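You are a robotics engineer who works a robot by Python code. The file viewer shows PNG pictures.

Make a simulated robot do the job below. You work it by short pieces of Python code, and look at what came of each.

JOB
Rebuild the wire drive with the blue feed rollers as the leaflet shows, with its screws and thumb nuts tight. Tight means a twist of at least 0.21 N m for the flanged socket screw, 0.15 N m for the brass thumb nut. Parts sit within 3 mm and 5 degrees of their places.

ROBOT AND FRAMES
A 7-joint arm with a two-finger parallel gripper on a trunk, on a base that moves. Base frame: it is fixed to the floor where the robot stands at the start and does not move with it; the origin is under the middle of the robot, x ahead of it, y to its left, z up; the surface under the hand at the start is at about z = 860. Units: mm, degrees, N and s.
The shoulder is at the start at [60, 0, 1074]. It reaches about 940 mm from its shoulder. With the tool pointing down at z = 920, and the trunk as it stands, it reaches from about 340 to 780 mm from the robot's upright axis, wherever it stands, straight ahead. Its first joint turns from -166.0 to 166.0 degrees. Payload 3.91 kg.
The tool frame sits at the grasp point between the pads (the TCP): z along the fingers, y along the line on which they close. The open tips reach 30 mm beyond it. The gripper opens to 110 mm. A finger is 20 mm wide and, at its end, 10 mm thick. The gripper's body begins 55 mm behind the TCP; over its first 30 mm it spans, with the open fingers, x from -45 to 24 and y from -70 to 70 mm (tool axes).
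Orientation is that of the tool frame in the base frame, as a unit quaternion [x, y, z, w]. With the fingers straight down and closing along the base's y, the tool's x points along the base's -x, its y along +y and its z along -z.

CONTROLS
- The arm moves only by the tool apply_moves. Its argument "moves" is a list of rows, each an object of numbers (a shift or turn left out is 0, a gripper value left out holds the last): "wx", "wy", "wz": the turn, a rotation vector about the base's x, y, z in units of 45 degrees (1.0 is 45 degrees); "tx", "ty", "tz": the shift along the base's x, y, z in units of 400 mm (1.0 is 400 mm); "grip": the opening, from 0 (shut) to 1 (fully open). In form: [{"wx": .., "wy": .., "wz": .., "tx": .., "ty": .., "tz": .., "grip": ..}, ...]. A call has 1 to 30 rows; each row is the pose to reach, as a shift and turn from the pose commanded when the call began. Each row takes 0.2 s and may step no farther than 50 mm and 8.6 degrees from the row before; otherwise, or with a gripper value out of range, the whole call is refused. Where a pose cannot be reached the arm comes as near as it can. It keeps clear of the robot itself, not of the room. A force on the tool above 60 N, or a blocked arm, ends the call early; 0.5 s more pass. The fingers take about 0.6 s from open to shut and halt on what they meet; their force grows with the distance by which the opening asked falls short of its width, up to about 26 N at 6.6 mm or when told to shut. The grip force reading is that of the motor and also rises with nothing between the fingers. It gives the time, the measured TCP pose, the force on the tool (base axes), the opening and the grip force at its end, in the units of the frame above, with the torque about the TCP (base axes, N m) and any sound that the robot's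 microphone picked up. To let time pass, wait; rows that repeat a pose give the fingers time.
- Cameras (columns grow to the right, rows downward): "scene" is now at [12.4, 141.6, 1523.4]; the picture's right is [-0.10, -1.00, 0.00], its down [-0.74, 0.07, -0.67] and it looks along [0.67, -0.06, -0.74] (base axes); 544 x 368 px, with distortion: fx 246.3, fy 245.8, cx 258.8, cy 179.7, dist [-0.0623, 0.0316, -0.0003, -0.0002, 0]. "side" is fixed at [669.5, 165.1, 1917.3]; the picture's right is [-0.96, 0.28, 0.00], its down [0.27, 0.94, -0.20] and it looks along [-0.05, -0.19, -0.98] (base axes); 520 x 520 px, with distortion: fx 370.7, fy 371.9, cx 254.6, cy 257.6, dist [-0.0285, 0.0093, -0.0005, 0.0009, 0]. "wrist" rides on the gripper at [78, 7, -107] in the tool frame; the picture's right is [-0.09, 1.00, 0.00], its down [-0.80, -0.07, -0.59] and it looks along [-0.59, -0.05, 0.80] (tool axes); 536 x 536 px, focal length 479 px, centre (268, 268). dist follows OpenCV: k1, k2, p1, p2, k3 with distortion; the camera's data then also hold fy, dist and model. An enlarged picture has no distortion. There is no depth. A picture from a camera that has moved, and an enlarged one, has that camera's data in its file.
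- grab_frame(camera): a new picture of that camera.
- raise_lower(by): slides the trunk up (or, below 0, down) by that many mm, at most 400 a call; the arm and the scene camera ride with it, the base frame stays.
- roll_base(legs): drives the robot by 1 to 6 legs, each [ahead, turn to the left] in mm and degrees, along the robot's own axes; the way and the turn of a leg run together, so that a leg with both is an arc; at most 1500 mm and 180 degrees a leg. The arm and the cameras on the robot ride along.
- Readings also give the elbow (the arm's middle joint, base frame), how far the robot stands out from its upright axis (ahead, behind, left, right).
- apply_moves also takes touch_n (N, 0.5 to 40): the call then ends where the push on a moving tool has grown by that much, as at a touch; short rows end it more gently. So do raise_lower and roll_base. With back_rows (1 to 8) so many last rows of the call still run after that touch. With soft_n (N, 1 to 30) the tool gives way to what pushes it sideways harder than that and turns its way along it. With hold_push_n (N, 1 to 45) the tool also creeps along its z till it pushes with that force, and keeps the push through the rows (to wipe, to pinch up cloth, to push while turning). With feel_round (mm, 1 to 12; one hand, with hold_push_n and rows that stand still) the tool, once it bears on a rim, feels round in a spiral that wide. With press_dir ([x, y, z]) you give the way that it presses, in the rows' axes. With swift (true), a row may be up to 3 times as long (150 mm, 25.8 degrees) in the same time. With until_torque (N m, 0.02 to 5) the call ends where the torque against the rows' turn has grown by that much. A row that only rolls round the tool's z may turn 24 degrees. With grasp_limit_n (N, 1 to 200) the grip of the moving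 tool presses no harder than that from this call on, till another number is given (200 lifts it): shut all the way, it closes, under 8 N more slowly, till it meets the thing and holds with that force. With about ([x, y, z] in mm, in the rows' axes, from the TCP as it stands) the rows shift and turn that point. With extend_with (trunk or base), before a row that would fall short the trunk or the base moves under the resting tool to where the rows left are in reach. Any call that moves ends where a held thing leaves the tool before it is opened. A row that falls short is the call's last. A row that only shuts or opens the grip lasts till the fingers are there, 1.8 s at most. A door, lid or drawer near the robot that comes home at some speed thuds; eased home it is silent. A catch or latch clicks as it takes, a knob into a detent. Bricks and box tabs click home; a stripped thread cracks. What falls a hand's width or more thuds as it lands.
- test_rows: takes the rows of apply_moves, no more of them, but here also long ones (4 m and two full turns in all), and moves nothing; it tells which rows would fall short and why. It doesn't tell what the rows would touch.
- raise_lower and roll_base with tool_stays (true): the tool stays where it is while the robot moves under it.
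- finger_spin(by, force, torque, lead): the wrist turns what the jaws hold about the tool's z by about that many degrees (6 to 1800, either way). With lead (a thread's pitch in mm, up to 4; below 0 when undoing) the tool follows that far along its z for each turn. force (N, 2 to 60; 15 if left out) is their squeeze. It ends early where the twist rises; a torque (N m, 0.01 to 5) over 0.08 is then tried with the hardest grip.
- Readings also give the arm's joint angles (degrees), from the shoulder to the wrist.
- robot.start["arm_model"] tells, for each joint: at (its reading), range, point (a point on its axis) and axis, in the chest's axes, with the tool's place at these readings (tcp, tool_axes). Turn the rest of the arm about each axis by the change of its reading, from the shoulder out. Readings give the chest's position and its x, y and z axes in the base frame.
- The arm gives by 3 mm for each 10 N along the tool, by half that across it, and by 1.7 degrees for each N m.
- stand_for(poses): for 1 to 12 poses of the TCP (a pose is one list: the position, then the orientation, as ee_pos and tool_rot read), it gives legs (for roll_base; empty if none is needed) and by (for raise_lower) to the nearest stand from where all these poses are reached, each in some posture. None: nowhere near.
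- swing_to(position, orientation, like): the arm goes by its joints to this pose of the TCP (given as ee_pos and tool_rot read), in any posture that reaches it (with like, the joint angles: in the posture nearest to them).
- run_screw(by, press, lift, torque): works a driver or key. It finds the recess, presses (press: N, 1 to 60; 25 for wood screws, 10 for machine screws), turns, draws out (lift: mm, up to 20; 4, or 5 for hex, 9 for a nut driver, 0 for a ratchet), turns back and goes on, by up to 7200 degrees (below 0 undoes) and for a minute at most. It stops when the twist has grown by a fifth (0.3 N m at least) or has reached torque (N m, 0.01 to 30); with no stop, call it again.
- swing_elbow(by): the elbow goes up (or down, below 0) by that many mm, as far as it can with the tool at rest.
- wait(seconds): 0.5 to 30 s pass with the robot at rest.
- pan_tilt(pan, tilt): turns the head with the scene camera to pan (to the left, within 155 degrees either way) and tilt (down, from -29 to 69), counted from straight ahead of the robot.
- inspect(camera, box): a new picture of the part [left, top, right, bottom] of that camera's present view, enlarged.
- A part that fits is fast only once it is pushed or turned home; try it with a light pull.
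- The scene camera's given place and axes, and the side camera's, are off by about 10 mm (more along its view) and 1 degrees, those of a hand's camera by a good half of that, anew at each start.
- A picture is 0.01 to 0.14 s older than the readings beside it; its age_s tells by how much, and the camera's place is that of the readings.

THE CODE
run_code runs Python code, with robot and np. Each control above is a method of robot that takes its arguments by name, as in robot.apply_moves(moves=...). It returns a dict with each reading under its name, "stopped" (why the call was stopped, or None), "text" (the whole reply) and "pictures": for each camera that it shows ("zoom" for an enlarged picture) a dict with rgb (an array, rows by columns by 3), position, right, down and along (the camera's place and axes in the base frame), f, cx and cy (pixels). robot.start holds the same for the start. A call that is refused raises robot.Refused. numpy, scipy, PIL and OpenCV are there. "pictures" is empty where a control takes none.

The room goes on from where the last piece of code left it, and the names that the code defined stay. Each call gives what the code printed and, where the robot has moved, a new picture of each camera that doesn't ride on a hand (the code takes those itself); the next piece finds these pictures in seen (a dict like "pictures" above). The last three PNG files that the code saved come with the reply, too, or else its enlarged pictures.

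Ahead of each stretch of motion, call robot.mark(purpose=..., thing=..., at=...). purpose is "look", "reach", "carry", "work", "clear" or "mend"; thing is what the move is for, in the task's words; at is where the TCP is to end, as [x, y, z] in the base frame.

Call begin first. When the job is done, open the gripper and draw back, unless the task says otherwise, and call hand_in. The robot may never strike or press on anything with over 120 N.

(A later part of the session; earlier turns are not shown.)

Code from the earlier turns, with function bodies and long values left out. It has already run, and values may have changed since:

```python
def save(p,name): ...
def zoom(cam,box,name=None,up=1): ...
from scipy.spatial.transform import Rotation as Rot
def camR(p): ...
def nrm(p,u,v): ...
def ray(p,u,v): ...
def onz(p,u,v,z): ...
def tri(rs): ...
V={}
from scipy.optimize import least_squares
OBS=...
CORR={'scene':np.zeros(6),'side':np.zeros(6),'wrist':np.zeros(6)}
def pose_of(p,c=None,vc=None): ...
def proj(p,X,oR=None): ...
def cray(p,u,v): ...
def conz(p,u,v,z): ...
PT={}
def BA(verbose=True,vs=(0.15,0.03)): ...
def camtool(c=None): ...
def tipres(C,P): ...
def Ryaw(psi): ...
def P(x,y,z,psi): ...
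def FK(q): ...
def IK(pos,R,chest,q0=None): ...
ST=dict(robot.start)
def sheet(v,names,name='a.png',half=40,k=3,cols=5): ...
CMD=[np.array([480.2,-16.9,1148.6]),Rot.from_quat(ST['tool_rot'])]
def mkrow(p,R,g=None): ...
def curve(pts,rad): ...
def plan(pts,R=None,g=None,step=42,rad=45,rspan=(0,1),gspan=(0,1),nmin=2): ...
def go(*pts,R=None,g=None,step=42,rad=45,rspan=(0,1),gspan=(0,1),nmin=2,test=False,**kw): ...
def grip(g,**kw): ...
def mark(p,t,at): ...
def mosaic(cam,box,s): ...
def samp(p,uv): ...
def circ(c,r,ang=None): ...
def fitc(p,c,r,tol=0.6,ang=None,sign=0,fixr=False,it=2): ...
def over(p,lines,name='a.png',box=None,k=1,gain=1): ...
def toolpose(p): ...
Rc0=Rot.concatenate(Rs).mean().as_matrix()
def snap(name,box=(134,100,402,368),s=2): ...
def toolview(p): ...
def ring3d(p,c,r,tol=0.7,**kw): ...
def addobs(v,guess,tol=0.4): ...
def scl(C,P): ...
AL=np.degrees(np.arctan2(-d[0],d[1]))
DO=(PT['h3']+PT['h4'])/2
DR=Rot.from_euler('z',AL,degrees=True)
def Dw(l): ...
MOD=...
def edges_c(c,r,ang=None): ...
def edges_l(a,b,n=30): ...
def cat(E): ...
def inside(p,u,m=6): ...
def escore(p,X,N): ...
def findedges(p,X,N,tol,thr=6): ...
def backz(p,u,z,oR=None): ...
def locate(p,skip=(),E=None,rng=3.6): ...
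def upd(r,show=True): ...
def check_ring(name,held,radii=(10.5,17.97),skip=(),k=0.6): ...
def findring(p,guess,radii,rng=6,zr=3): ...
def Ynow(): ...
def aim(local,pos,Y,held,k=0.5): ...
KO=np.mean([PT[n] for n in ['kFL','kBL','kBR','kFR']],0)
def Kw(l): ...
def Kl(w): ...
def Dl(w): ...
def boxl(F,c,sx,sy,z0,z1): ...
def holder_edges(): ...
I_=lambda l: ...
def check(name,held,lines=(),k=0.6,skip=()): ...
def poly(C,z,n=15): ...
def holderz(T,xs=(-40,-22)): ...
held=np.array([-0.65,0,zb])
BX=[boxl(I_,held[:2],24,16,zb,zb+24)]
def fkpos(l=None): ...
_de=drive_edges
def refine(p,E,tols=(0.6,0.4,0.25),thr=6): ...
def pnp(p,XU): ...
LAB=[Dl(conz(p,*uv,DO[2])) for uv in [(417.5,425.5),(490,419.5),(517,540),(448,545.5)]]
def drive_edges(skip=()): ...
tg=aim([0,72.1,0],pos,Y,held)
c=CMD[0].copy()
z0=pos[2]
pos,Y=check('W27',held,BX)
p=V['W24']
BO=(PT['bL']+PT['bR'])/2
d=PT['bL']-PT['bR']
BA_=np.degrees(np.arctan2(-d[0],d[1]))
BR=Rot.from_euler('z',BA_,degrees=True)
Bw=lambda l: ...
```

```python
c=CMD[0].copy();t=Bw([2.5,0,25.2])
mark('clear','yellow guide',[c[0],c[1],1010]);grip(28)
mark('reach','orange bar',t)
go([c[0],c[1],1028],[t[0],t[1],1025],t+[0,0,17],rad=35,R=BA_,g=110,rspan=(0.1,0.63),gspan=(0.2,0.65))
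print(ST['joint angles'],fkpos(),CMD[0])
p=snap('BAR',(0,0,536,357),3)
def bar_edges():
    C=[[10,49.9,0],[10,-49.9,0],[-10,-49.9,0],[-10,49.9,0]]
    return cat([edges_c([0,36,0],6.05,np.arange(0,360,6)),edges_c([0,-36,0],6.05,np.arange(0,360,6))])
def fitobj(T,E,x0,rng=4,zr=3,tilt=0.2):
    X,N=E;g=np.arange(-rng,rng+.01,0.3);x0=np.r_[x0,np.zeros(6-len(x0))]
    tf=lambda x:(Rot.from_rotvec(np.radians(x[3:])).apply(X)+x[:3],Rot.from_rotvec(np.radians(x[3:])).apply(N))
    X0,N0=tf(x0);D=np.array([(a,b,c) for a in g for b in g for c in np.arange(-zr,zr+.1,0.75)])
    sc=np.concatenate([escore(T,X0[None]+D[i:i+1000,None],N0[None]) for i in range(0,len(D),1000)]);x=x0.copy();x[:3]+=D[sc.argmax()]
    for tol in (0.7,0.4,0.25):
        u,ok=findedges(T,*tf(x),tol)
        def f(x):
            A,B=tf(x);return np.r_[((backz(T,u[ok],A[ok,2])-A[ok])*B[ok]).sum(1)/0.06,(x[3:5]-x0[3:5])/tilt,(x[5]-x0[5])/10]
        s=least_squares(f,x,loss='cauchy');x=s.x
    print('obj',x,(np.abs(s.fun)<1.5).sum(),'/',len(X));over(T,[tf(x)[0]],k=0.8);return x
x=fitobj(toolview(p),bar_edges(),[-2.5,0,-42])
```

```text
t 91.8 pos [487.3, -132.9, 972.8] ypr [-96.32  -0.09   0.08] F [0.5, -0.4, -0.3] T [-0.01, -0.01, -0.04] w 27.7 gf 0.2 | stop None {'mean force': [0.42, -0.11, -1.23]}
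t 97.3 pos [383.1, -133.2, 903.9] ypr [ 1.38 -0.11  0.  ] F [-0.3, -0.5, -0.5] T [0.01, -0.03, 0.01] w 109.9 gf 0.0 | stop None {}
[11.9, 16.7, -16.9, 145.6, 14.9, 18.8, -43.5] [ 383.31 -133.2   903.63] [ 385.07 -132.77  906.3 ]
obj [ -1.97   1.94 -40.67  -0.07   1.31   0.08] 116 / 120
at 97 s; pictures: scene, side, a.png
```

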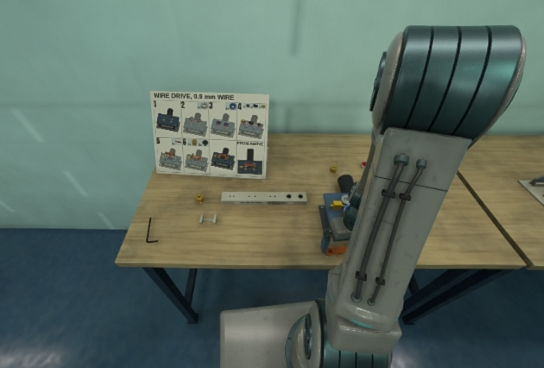

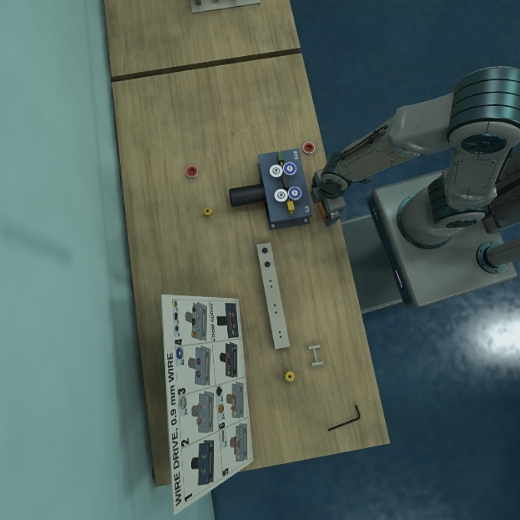

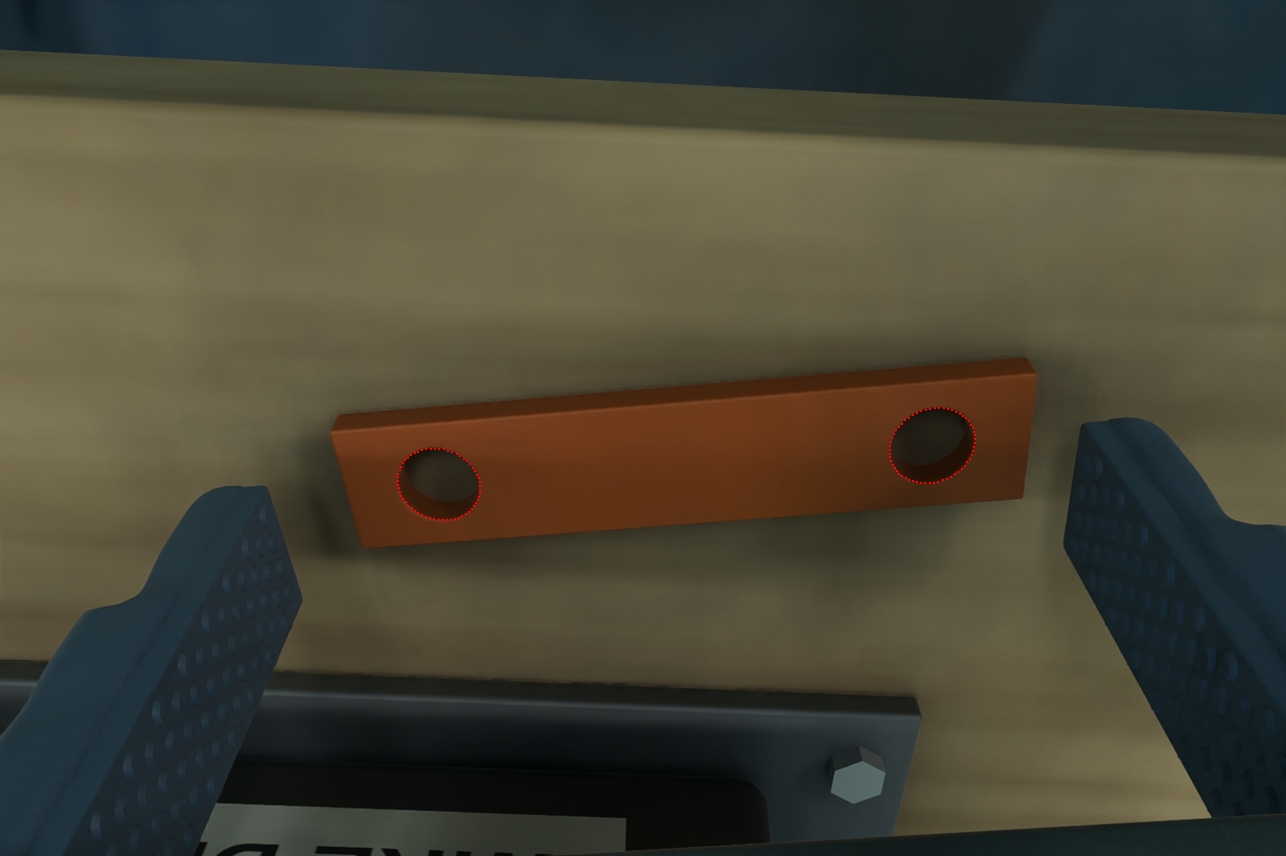

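```python
CMD[0][2]-=1.2
c=CMD[0]+Ynow().apply([0.2,1.0,x[2]+25.0]);go(c,step=6,touch_n=4)
p=snap('BAR1',(100,100,460,280),3);x=fitobj(toolview(p),bar_edges(),[-2.5,0,-25],tilt=0.05)
assert -25.8<x[2]<-24.1
grip(0)
p=snap('BAR2',(100,100,460,280),3);x=fitobj(toolview(p),bar_edges(),[-2.5,0,-25],tilt=0.05)
```

```text
t 98.5 pos [383.8, -131.7, 890.5] ypr [ 1.38 -0.11  0.12] F [0.0, 1.6, 0.7] T [0.1, 0.02, -0.04] w 109.9 gf 0.1 | stop None {}
obj [ -1.3    0.51 -27.06  -0.02   1.25   0.11] 117 / 120
Traceback (most recent call last):
  File "code50", line 5, in <module>
    assert -25.8<x[2]<-24.1
           ^^^^^^^^^^^^^^^^
AssertionError
at 98 s; pictures: scene, side, a.png
```

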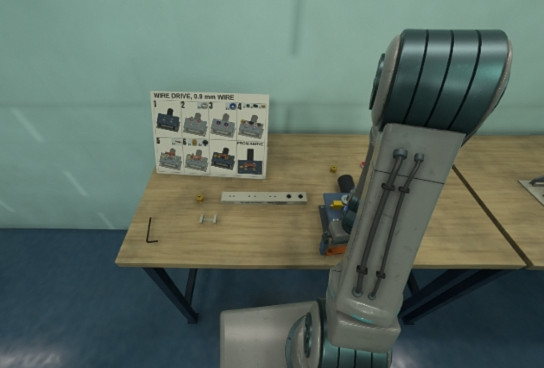

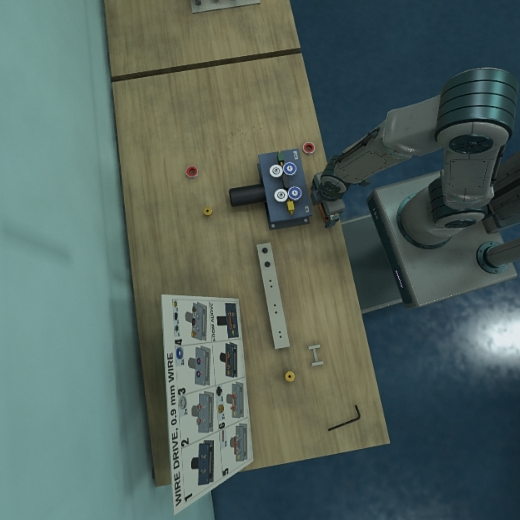

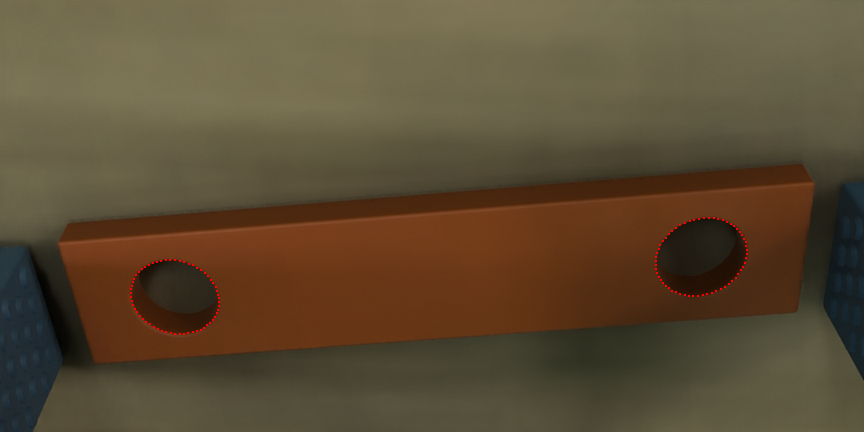

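```python
CMD[0][2]+=1.2
c=CMD[0]+Ynow().apply([0.8,0,-2.0]);go(c,step=3,touch_n=4)
grip(0)
p=snap('BAR2',(100,100,460,280),3);x=fitobj(toolview(p),bar_edges(),[-2.5,0,-25],tilt=0.01)
assert -26.3<x[2] and 96<ST['width']<102
held=x[:3];tg=Dw([19,0,22])-DR.apply(held);mark('carry','orange bar',tg)
go([c[0],c[1],1015],tg+[0,0,40],tg+[0,0,13],rad=30,R=AL-x[5],rspan=(0.25,0.8),step=35)
p=snap('W28',(0,0,536,357),3);x=fitobj(toolview(p),bar_edges(),x,rng=2,tilt=0.01);held=x[:3]
pos,Y=locate(p);print(Dl(pos+Y.apply(held)),fkpos());over(p,[drive_edges()[0]],'b.png')
```

```text
t 99.6 pos [383.8, -131.6, 890.5] ypr [ 1.38 -0.11  0.12] F [-0.5, 0.2, 1.4] T [0.04, -0.01, 0.01] w 109.9 gf 0.0 | stop stopped in row 2: the force on the tool changed by as much as was asked; the commanded pose now lies on the row's line, as far along as the tool got {}
t 100.4 pos [383.9, -131.5, 890.4] ypr [ 1.26 -0.11  0.  ] F [0.6, -1.0, 0.0] T [0.04, 0.05, 0.02] w 99.1 gf 26.2 | stop None {'mean force': [0.0, 0.18, 0.33]}
obj [ -1.23  -0.01 -26.94  -0.     0.     0.21] 108 / 120
Traceback (most recent call last):
  File "code51", line 6, in <module>
    assert -26.3<x[2] and 96<ST['width']<102
           ^^^^^^^^^^^^^^^^^^^^^^^^^^^^^^^^^
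AssertionError
at 100 s; pictures: scene, side, a.png
```

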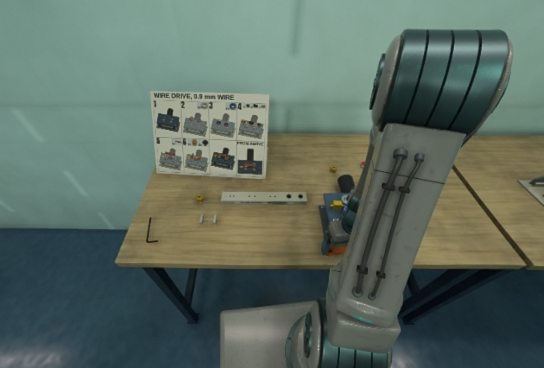

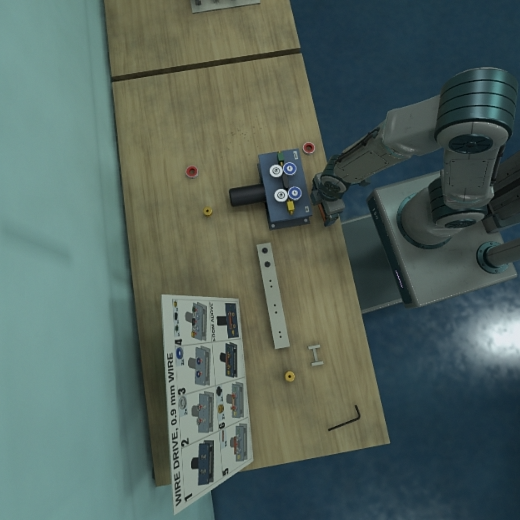

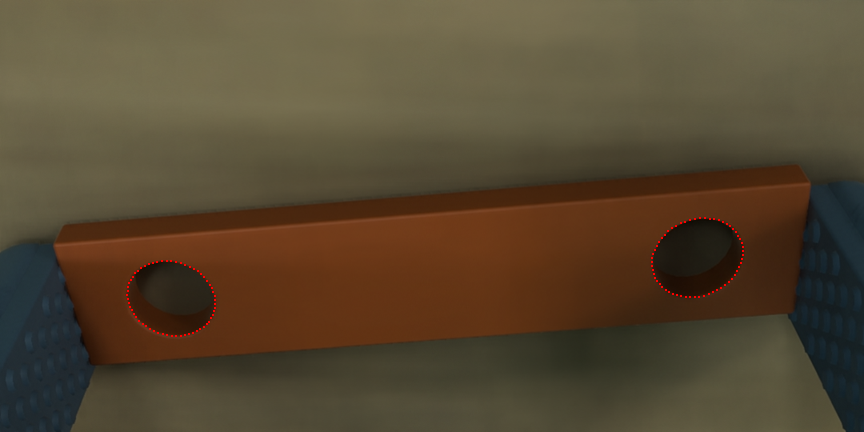

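```python
CMD[0]=np.array([384.0,-133.0,891.0]);c=CMD[0].copy()
held=x[:3];tg=Dw([19,0,22])-DR.apply(held);mark('carry','orange bar',tg)
go([c[0],c[1],1015],tg+[0,0,40],tg+[0,0,14],rad=30,R=AL-x[5],rspan=(0.25,0.8),step=35)
p=snap('W28',(0,0,536,357),3);x=fitobj(toolview(p),bar_edges(),x,rng=2,tilt=0.01);held=x[:3]
pos,Y=locate(p);print(Dl(pos+Y.apply(held)),fkpos());over(p,[drive_edges()[0]],'a.png')
```

```text
t 103.0 pos [499.7, -206.2, 992.3] ypr [-6.65  0.11  0.01] F [0.4, 0.0, -1.2] T [0.01, -0.04, 0.02] w 99.1 gf 25.6 | stop None {}
obj [ -1.23  -0.04 -26.95  -0.     0.     0.2 ] 93 / 120
locate vc [-0.14  0.12  0.35  0.04 -0.06 -0.12] inl 175 / 532 tool [ 500.2  -207.15  993.71] [-6.65  0.03 -0.  ] cmd [ 500.81 -207.08  993.24]
[18.38 -0.16 36.46] [ 499.11 -205.45  993.09]
at 103 s; pictures: scene, side, a.png
```

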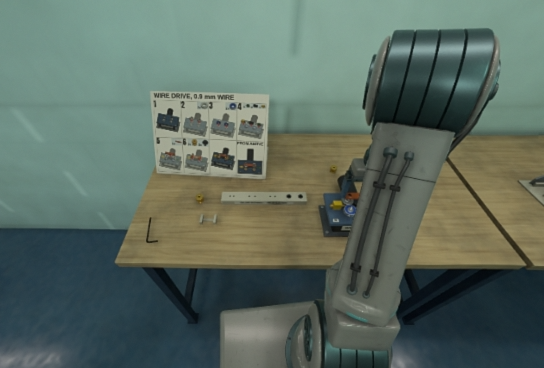

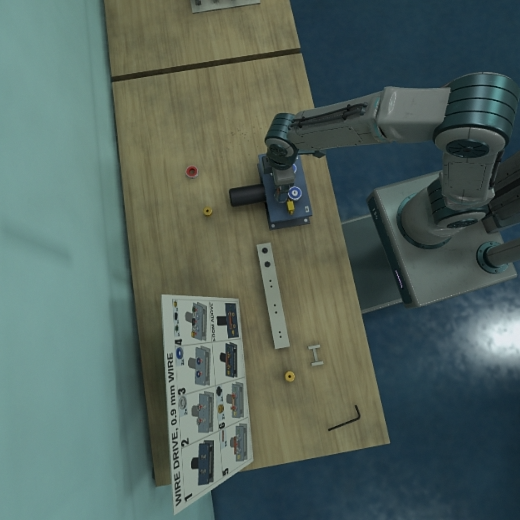

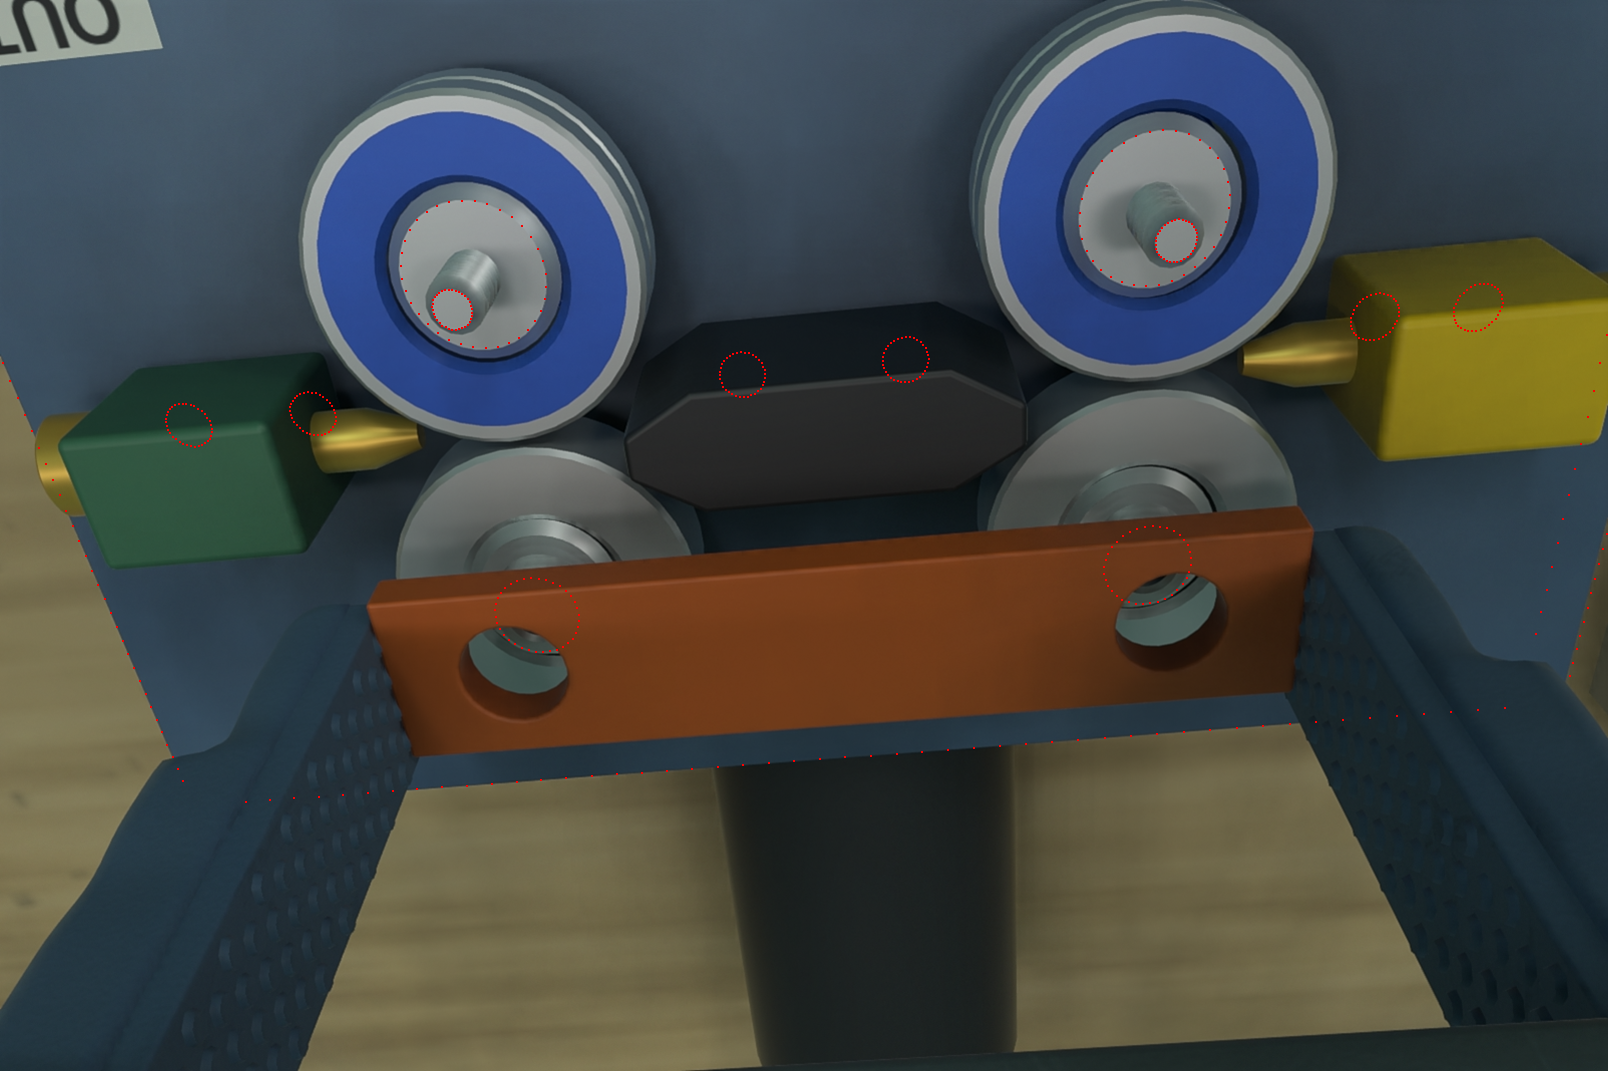

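```python
for n in ['h1','h2','h3','h4','h5','h6']: MOD.pop(n,None)
tg=aim([19,0,22],pos,Y,held)
r=go([tg[0],tg[1],pos[2]-3],tg+[0,0,-1.5],step=3.5,rad=1,touch_n=5,R=AL-0.1)
p=snap('W29',(0,0,536,357),3);x=fitobj(toolview(p),bar_edges(),x,rng=2,tilt=0.01)
pos,Y=locate(p);print(Dl(pos+Y.apply(x[:3])),Dl(pos+Y.apply(held)));over(p,[boxl(Dw,[19,0],20,100,16,22)],'a.png')
```

```text
t 104.8 pos [500.8, -205.1, 978.8] ypr [-6.65  0.11  0.12] F [-0.8, 0.5, 2.6] T [-0.11, -0.03, -0.03] w 99.1 gf 25.8 | stop None {}
obj [ -1.23  -0.06 -26.96  -0.     0.01   0.22] 88 / 120
locate vc [-1.32 -0.37 -0.77 -0.04  0.03 -0.08] inl 223 / 292 tool [ 501.26 -206.81  979.2 ] [-6.65 -0.04 -0.04] cmd [ 500.83 -207.06  977.75]
[19.42  0.27 21.93] [19.43  0.28 21.95]
at 105 s; pictures: scene, side, a.png
```

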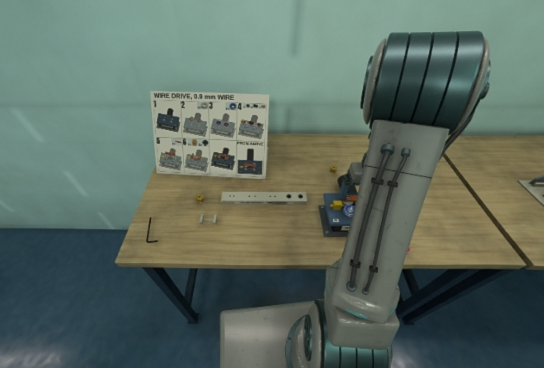

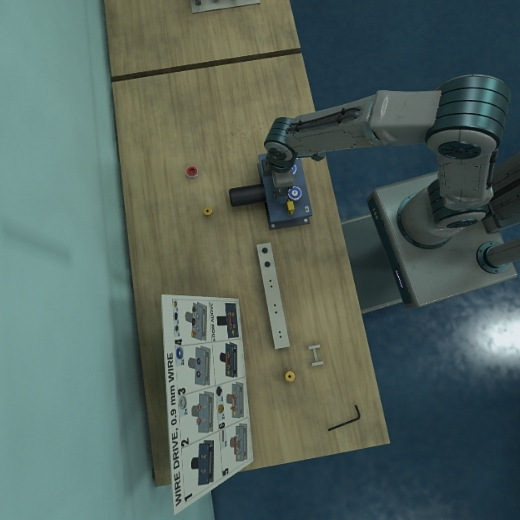

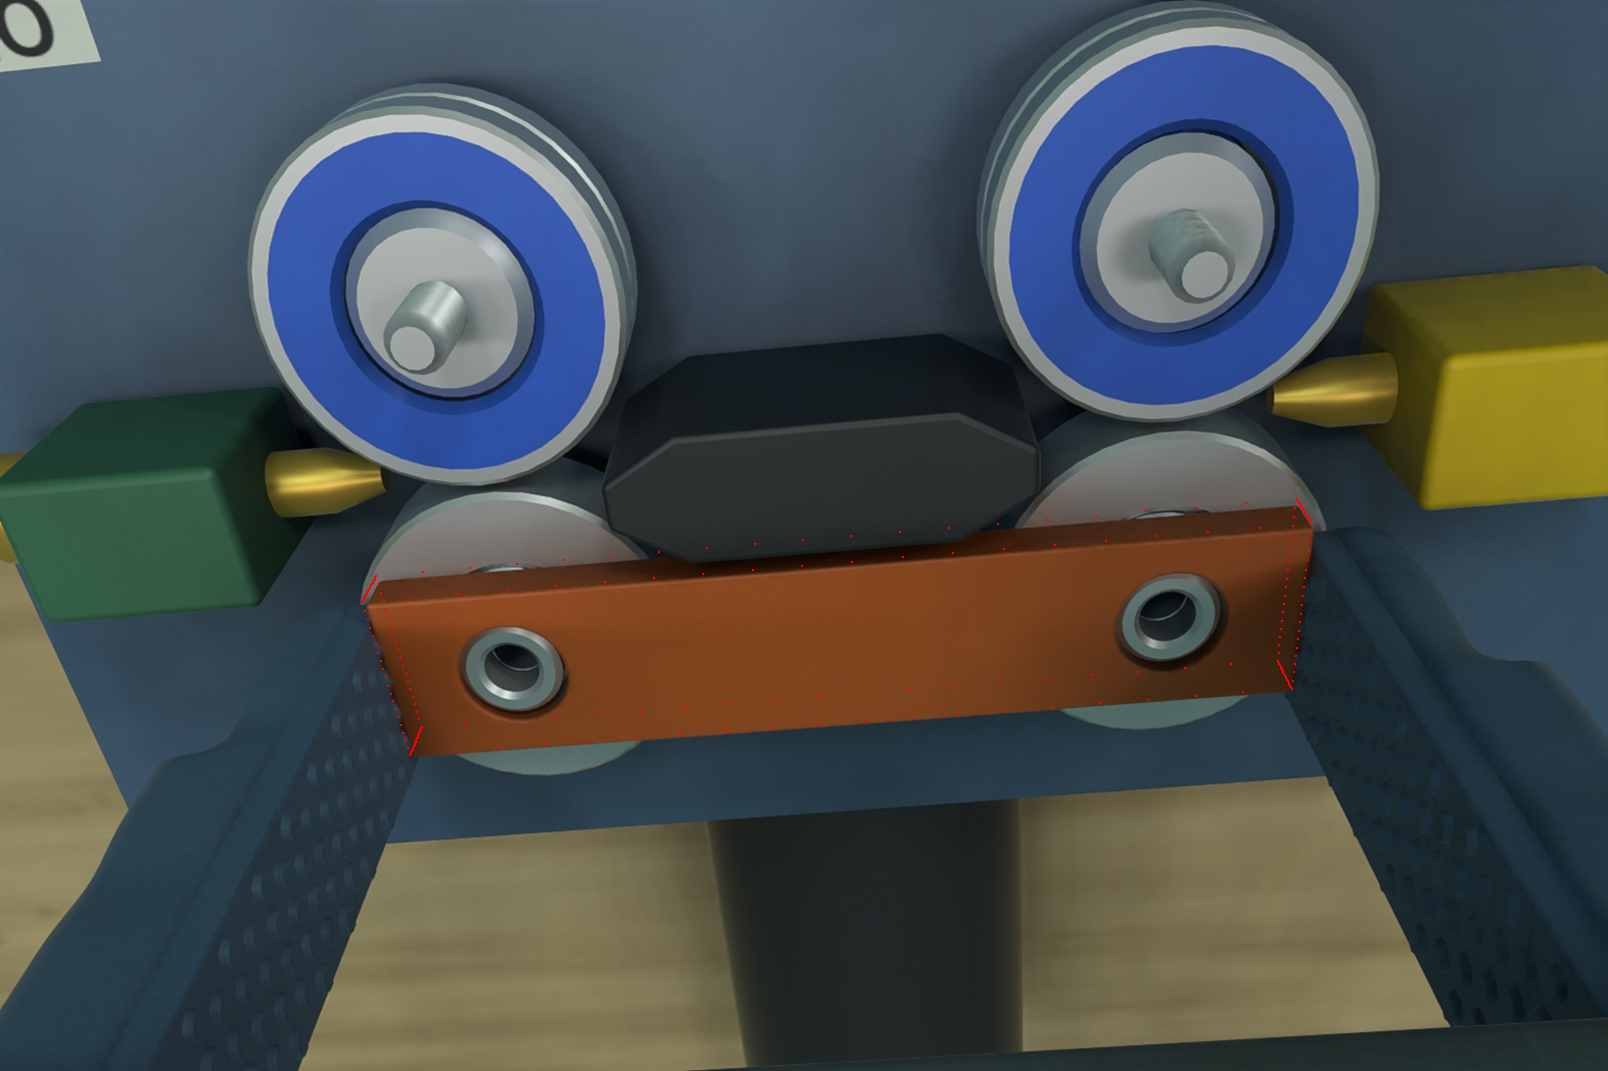

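```python
wv=np.array([1.8,-1.45,-1.6]);ev=np.array([1.45,0,-2.4])
oldo={k:pose_of(v)[0] for k,v in V.items()}
CORR['wrist']=CORR['wrist'].copy();CORR['wrist'][:3]+=Rc0.T@np.array([1.45,0,-2.4])
for cam,v in (('scene','S0'),('side','D0')):
    CORR[cam]=CORR[cam].copy();CORR[cam][:3]-=camR(V[v]).T@wv
for k,v in V.items():
    if 'vc' in v: v['vc']=v['vc'].copy();v['vc'][:3]+=oldo[k]-wv-pose_of(v)[0]
for n in PT: PT[n]=PT[n]-wv
DO=DO-wv;KO=KO-wv;BO=BO-wv;CMD[0]=CMD[0]+Ynow().apply(ev)-wv
pos,Y=locate(V['W29']);print(DO,KO,ST['ee_pos'])
p=V['GG']
E=cat([holder_edges(),edges_l(Kw([-2.6,18.3,24]),Kw([2.6,18.3,24]),10),edges_l(Kw([-7,-41.5,24]),Kw([7,-41.5,24]),15),edges_l(Kw([-7,26,24]),Kw([-2.6,18.3,24]),10),edges_l(Kw([7,26,24]),Kw([2.6,18.3,24]),10)])
locate(p,E=E)
L=[]
for y in (-85,-125): L+=[circ(Kw([0,y,0]),8.5),circ(Kw([0,y,1.5]),8.5),circ(Kw([0,y,1.5]),5),circ(Kw([0,y,7.5]),5),circ(Kw([0,y,7.5]),2.9)]
over(p,L,'a.png',box=(790,800,950,930),k=7,gain=2)
p=V['W6'];over(p,L,'b.png',box=(1480,620,1608,750),k=7,gain=2)
zoom('scene',[200,127,211,137],'c.png',1.5);
```

```text
locate vc [-1.67  0.91 -1.57 -0.04  0.03 -0.08] inl 223 / 292 tool [ 500.9  -205.53  978.4 ] [-6.65 -0.04 -0.04] cmd [ 500.47 -205.77  976.95]
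[ 478.91 -203.41  931.9 ] [594.88  75.46 880.38] [500.8, -205.1, 978.8]
locate vc [-1.66  0.52 -0.26  0.   -0.16  0.03] inl 162 / 189 tool [591.58  45.64 940.17] [-96.24   0.08  -0.15] cmd [ 500.47 -205.77  976.95]
at 105 s; pictures: a.png, b.png, c.png
```

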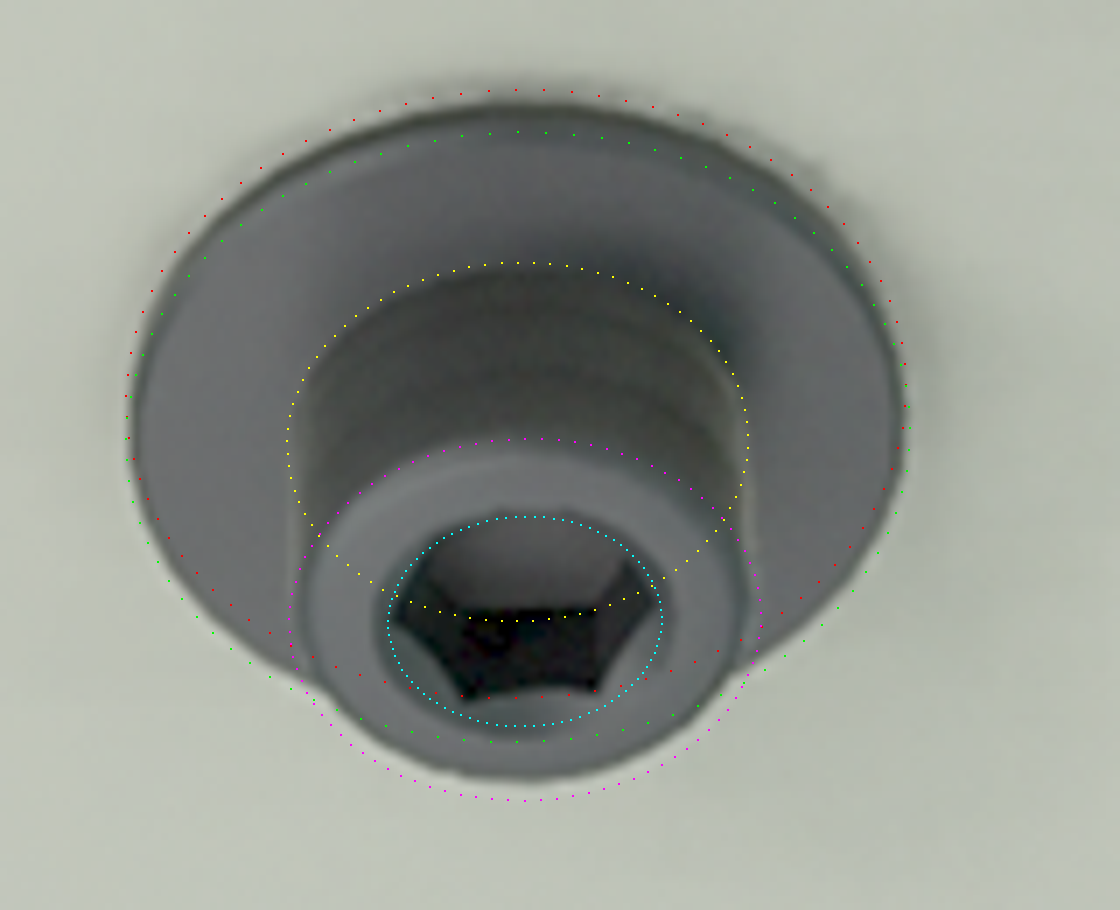

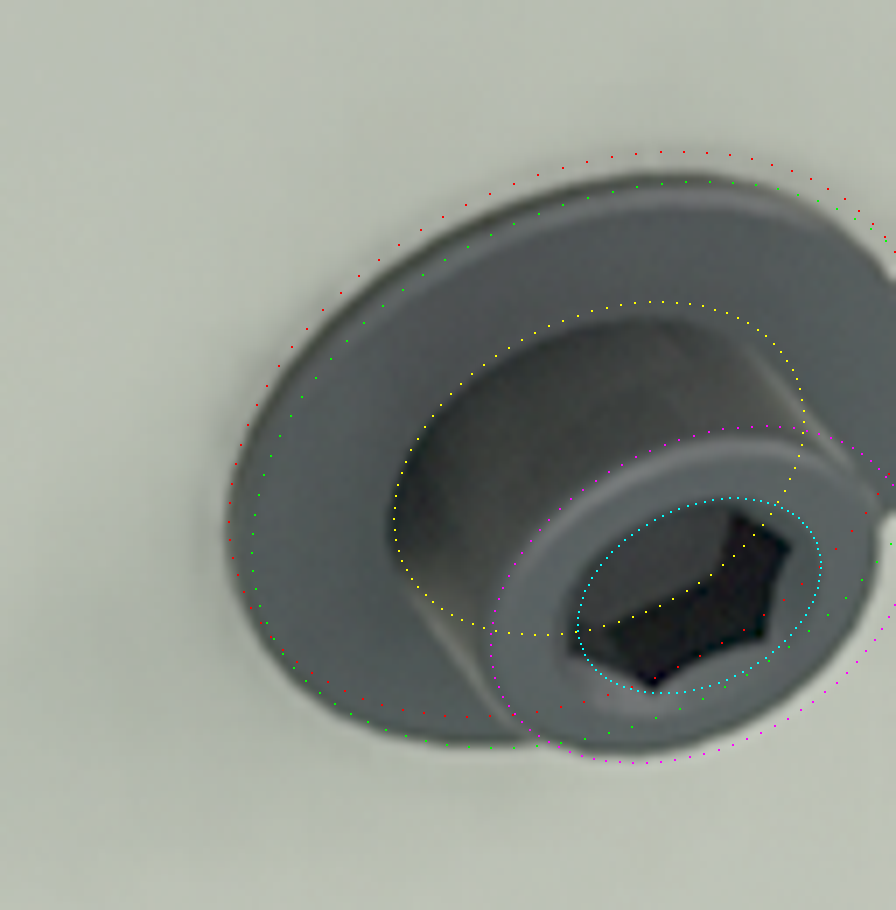

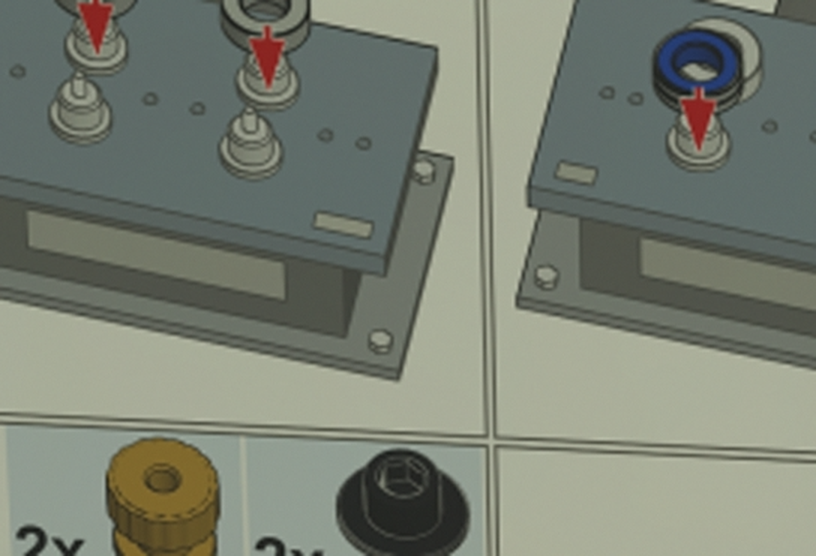

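```python
c=CMD[0].copy();t=Kw([0,-125,32.4])
mark('clear','orange bar',[c[0],c[1],1010]);go(c+[0,0,1.8],g=106,nmin=3)
mark('reach','flanged socket screw',t)
go([c[0],c[1],1015],t+[0,0,95],t+[0,0,14],rad=35,R=AL,g=22,gspan=(0.12,0.6))
def holder_model(screws):
    E=[holder_edges(),edges_l(Kw([-20,-145,-20.3]),Kw([-20,0,-20.3]),20)]+[edges_c(Kw([0,y,0]),2.8) for y in (-38,-22)]
    for y in screws: E+=[edges_c(Kw([0,y,0.4]),8.45,np.arange(90,260,8))]
    return cat(E)
p=snap('SC1',(0,0,536,357),3);E=holder_model([-125,-85]);pos,Y=locate(p,E=E);print(Kl(pos),fkpos());over(p,[E[0]],k=0.9)
```

```text
t 105.8 pos [500.9, -205.0, 978.6] ypr [-6.65  0.11  0.12] F [-0.3, 0.9, -0.4] T [-0.01, -0.03, 0.02] w 106.1 gf 0.2 | stop None {}
t 108.2 pos [579.9, -47.7, 926.6] ypr [-6.65  0.01 -0.11] F [0.3, -0.4, -0.7] T [0.0, 0.0, 0.03] w 21.8 gf 0.0 | stop None {}
locate vc [-0.42  1.42  0.47 -0.14  0.02 -0.05] inl 150 / 206 tool [580.47 -47.87 926.86] [-6.76  0.14 -0.3 ] cmd [581.11 -48.78 926.78]
[  -0.73 -124.17   46.48] [579.81 -47.69 926.05]
at 108 s; pictures: scene, side, a.png
```

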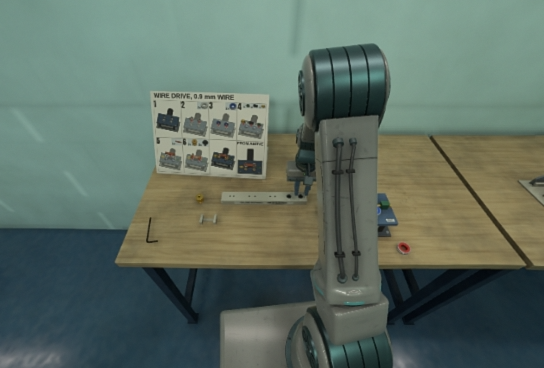

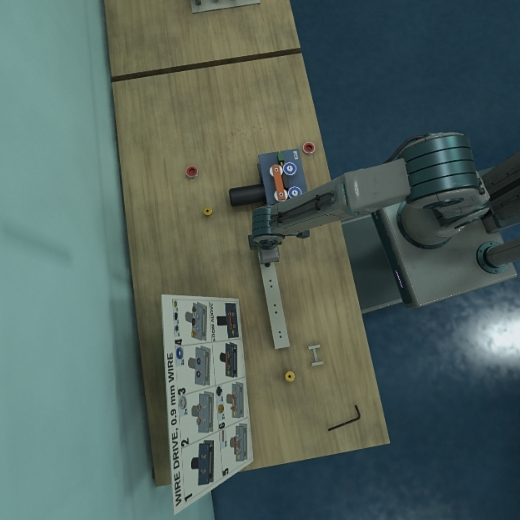

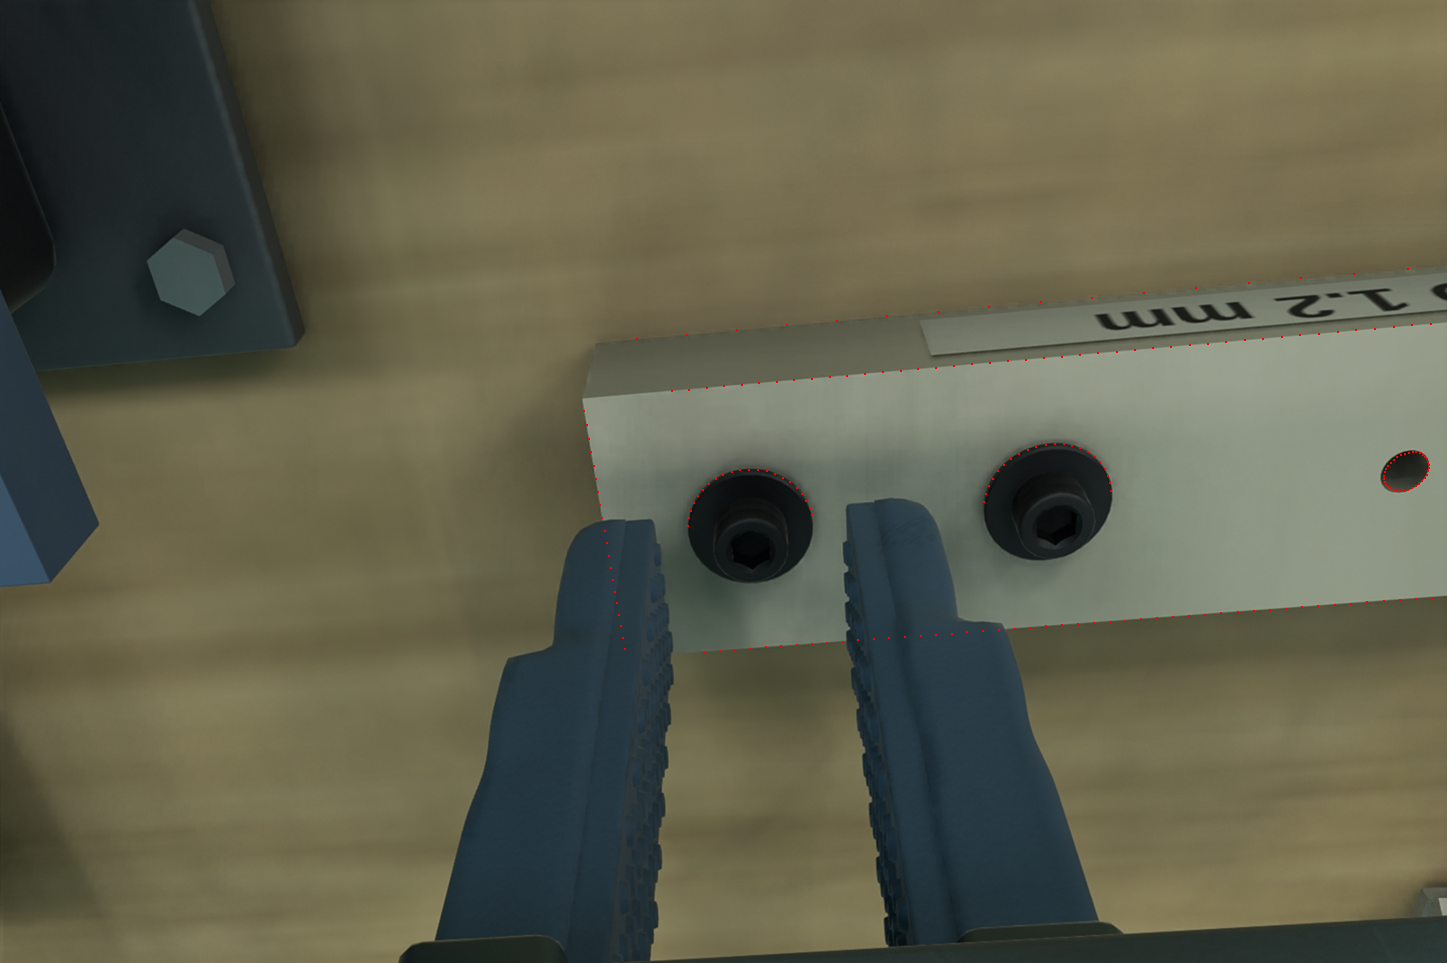

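```python
CMD[1]=Rot.from_euler('z',-0.33,degrees=True)*CMD[1]
CMD[0]+=0.5*(pos-CMD[0]);go(t,step=6,touch_n=4)
p=snap('SC2',(0,0,536,357),3);pos,Y=locate(p,E=E);l=Kl(pos);print(l)
assert abs(l[0])<0.7 and abs(l[1]+125)<1.2 and 31.7<l[2]<33.2
grip(0)
p=snap('SC3',(0,0,536,357),3);pos,Y=locate(p,E=E);l=Kl(pos);print(l)
held=Y.inv().apply(Kw([0,-125,0])-pos);print(held)
def scl_(h): return [circ(h+[0,0,0.4],8.45),circ(h+[0,0,7.3],4.75),circ(h+[0,0,7.6],3.1)]
over(toolview(p),scl_(held),box=(720,520,960,740),k=4,gain=1.8)
```

```text
t 109.3 pos [582.5, -48.5, 912.0] ypr [-6.65  0.01 -0.11] F [0.3, -0.3, 0.5] T [0.0, 0.06, -0.03] w 21.8 gf 0.0 | stop None {}
locate vc [ 0.56 -1.13  1.53  0.32  0.27  0.05] inl 126 / 169 tool [581.77 -49.69 913.37] [-6.56  0.31  0.14] cmd [581.11 -48.78 912.78]
[   0.76 -125.83   32.98]
Traceback (most recent call last):
  File "code56", line 5, in <module>
    assert abs(l[0])<0.7 and abs(l[1]+125)<1.2 and 31.7<l[2]<33.2
           ^^^^^^^^^^^^^^^^^^^^^^^^^^^^^^^^^^^^^^^^^^^^^^^^^^^^^^
AssertionError
at 109 s; pictures: scene, side, 705_zoom.png, 706_zoom.png, 707_zoom.png
```

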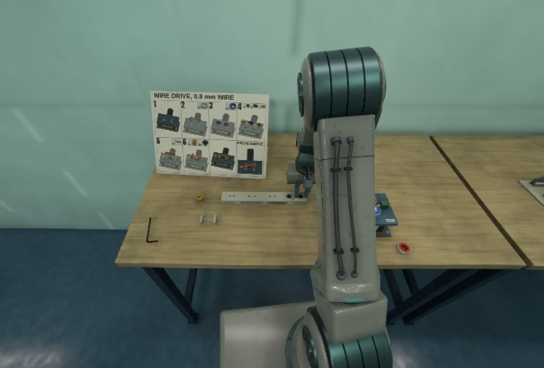

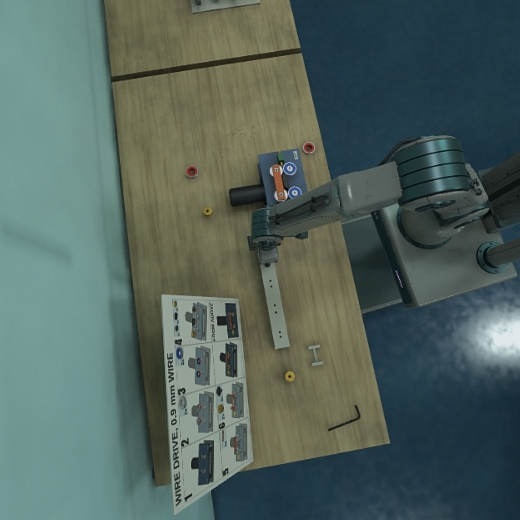

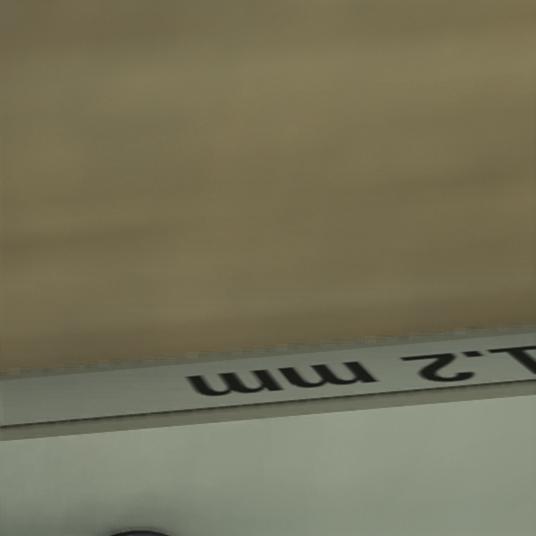

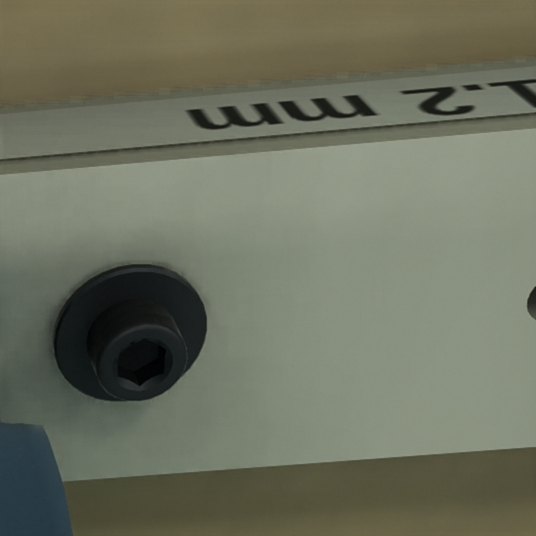

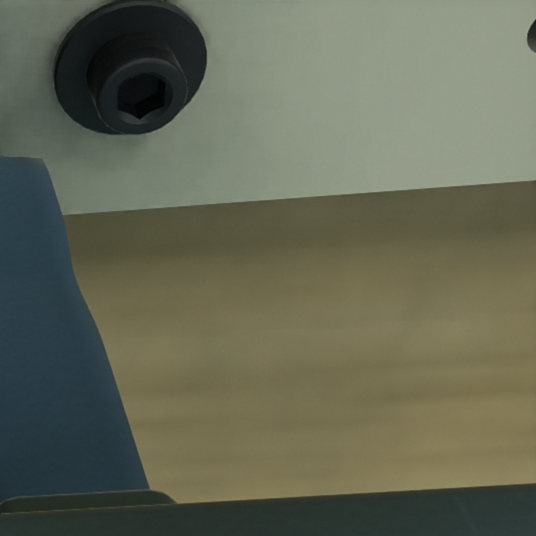

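```python
CMD[0]+=0.5*(pos-CMD[0]);go(t,g=0,nmin=4)
p=snap('SC3',(0,0,536,357),3);pos,Y=locate(p,E=E);l=Kl(pos);print(l)
held=Y.inv().apply(Kw([0,-125,0])-pos);print(held)
def scl_(h): return [circ(h+[0,0,0.4],8.45),circ(h+[0,0,7.3],4.75),circ(h+[0,0,7.6],3.1)]
over(toolview(p),scl_(held),box=(720,520,960,740),k=4,gain=1.8)
```

```text
t 110.5 pos [582.5, -48.1, 912.0] ypr [-6.31  0.11  0.01] F [-0.6, -0.2, 0.0] T [0.0, -0.01, -0.05] w 8.6 gf 18.0 | stop None {}
locate vc [-0.7   1.    0.55  0.3   0.3   0.05] inl 123 / 171 tool [581.87 -49.26 913.1 ] [-6.29  0.31  0.1 ] cmd [581.11 -48.78 912.78]
[   0.82 -125.4    32.71]
[ -0.63   0.36 -32.72]
at 111 s; pictures: scene, side, a.png
```

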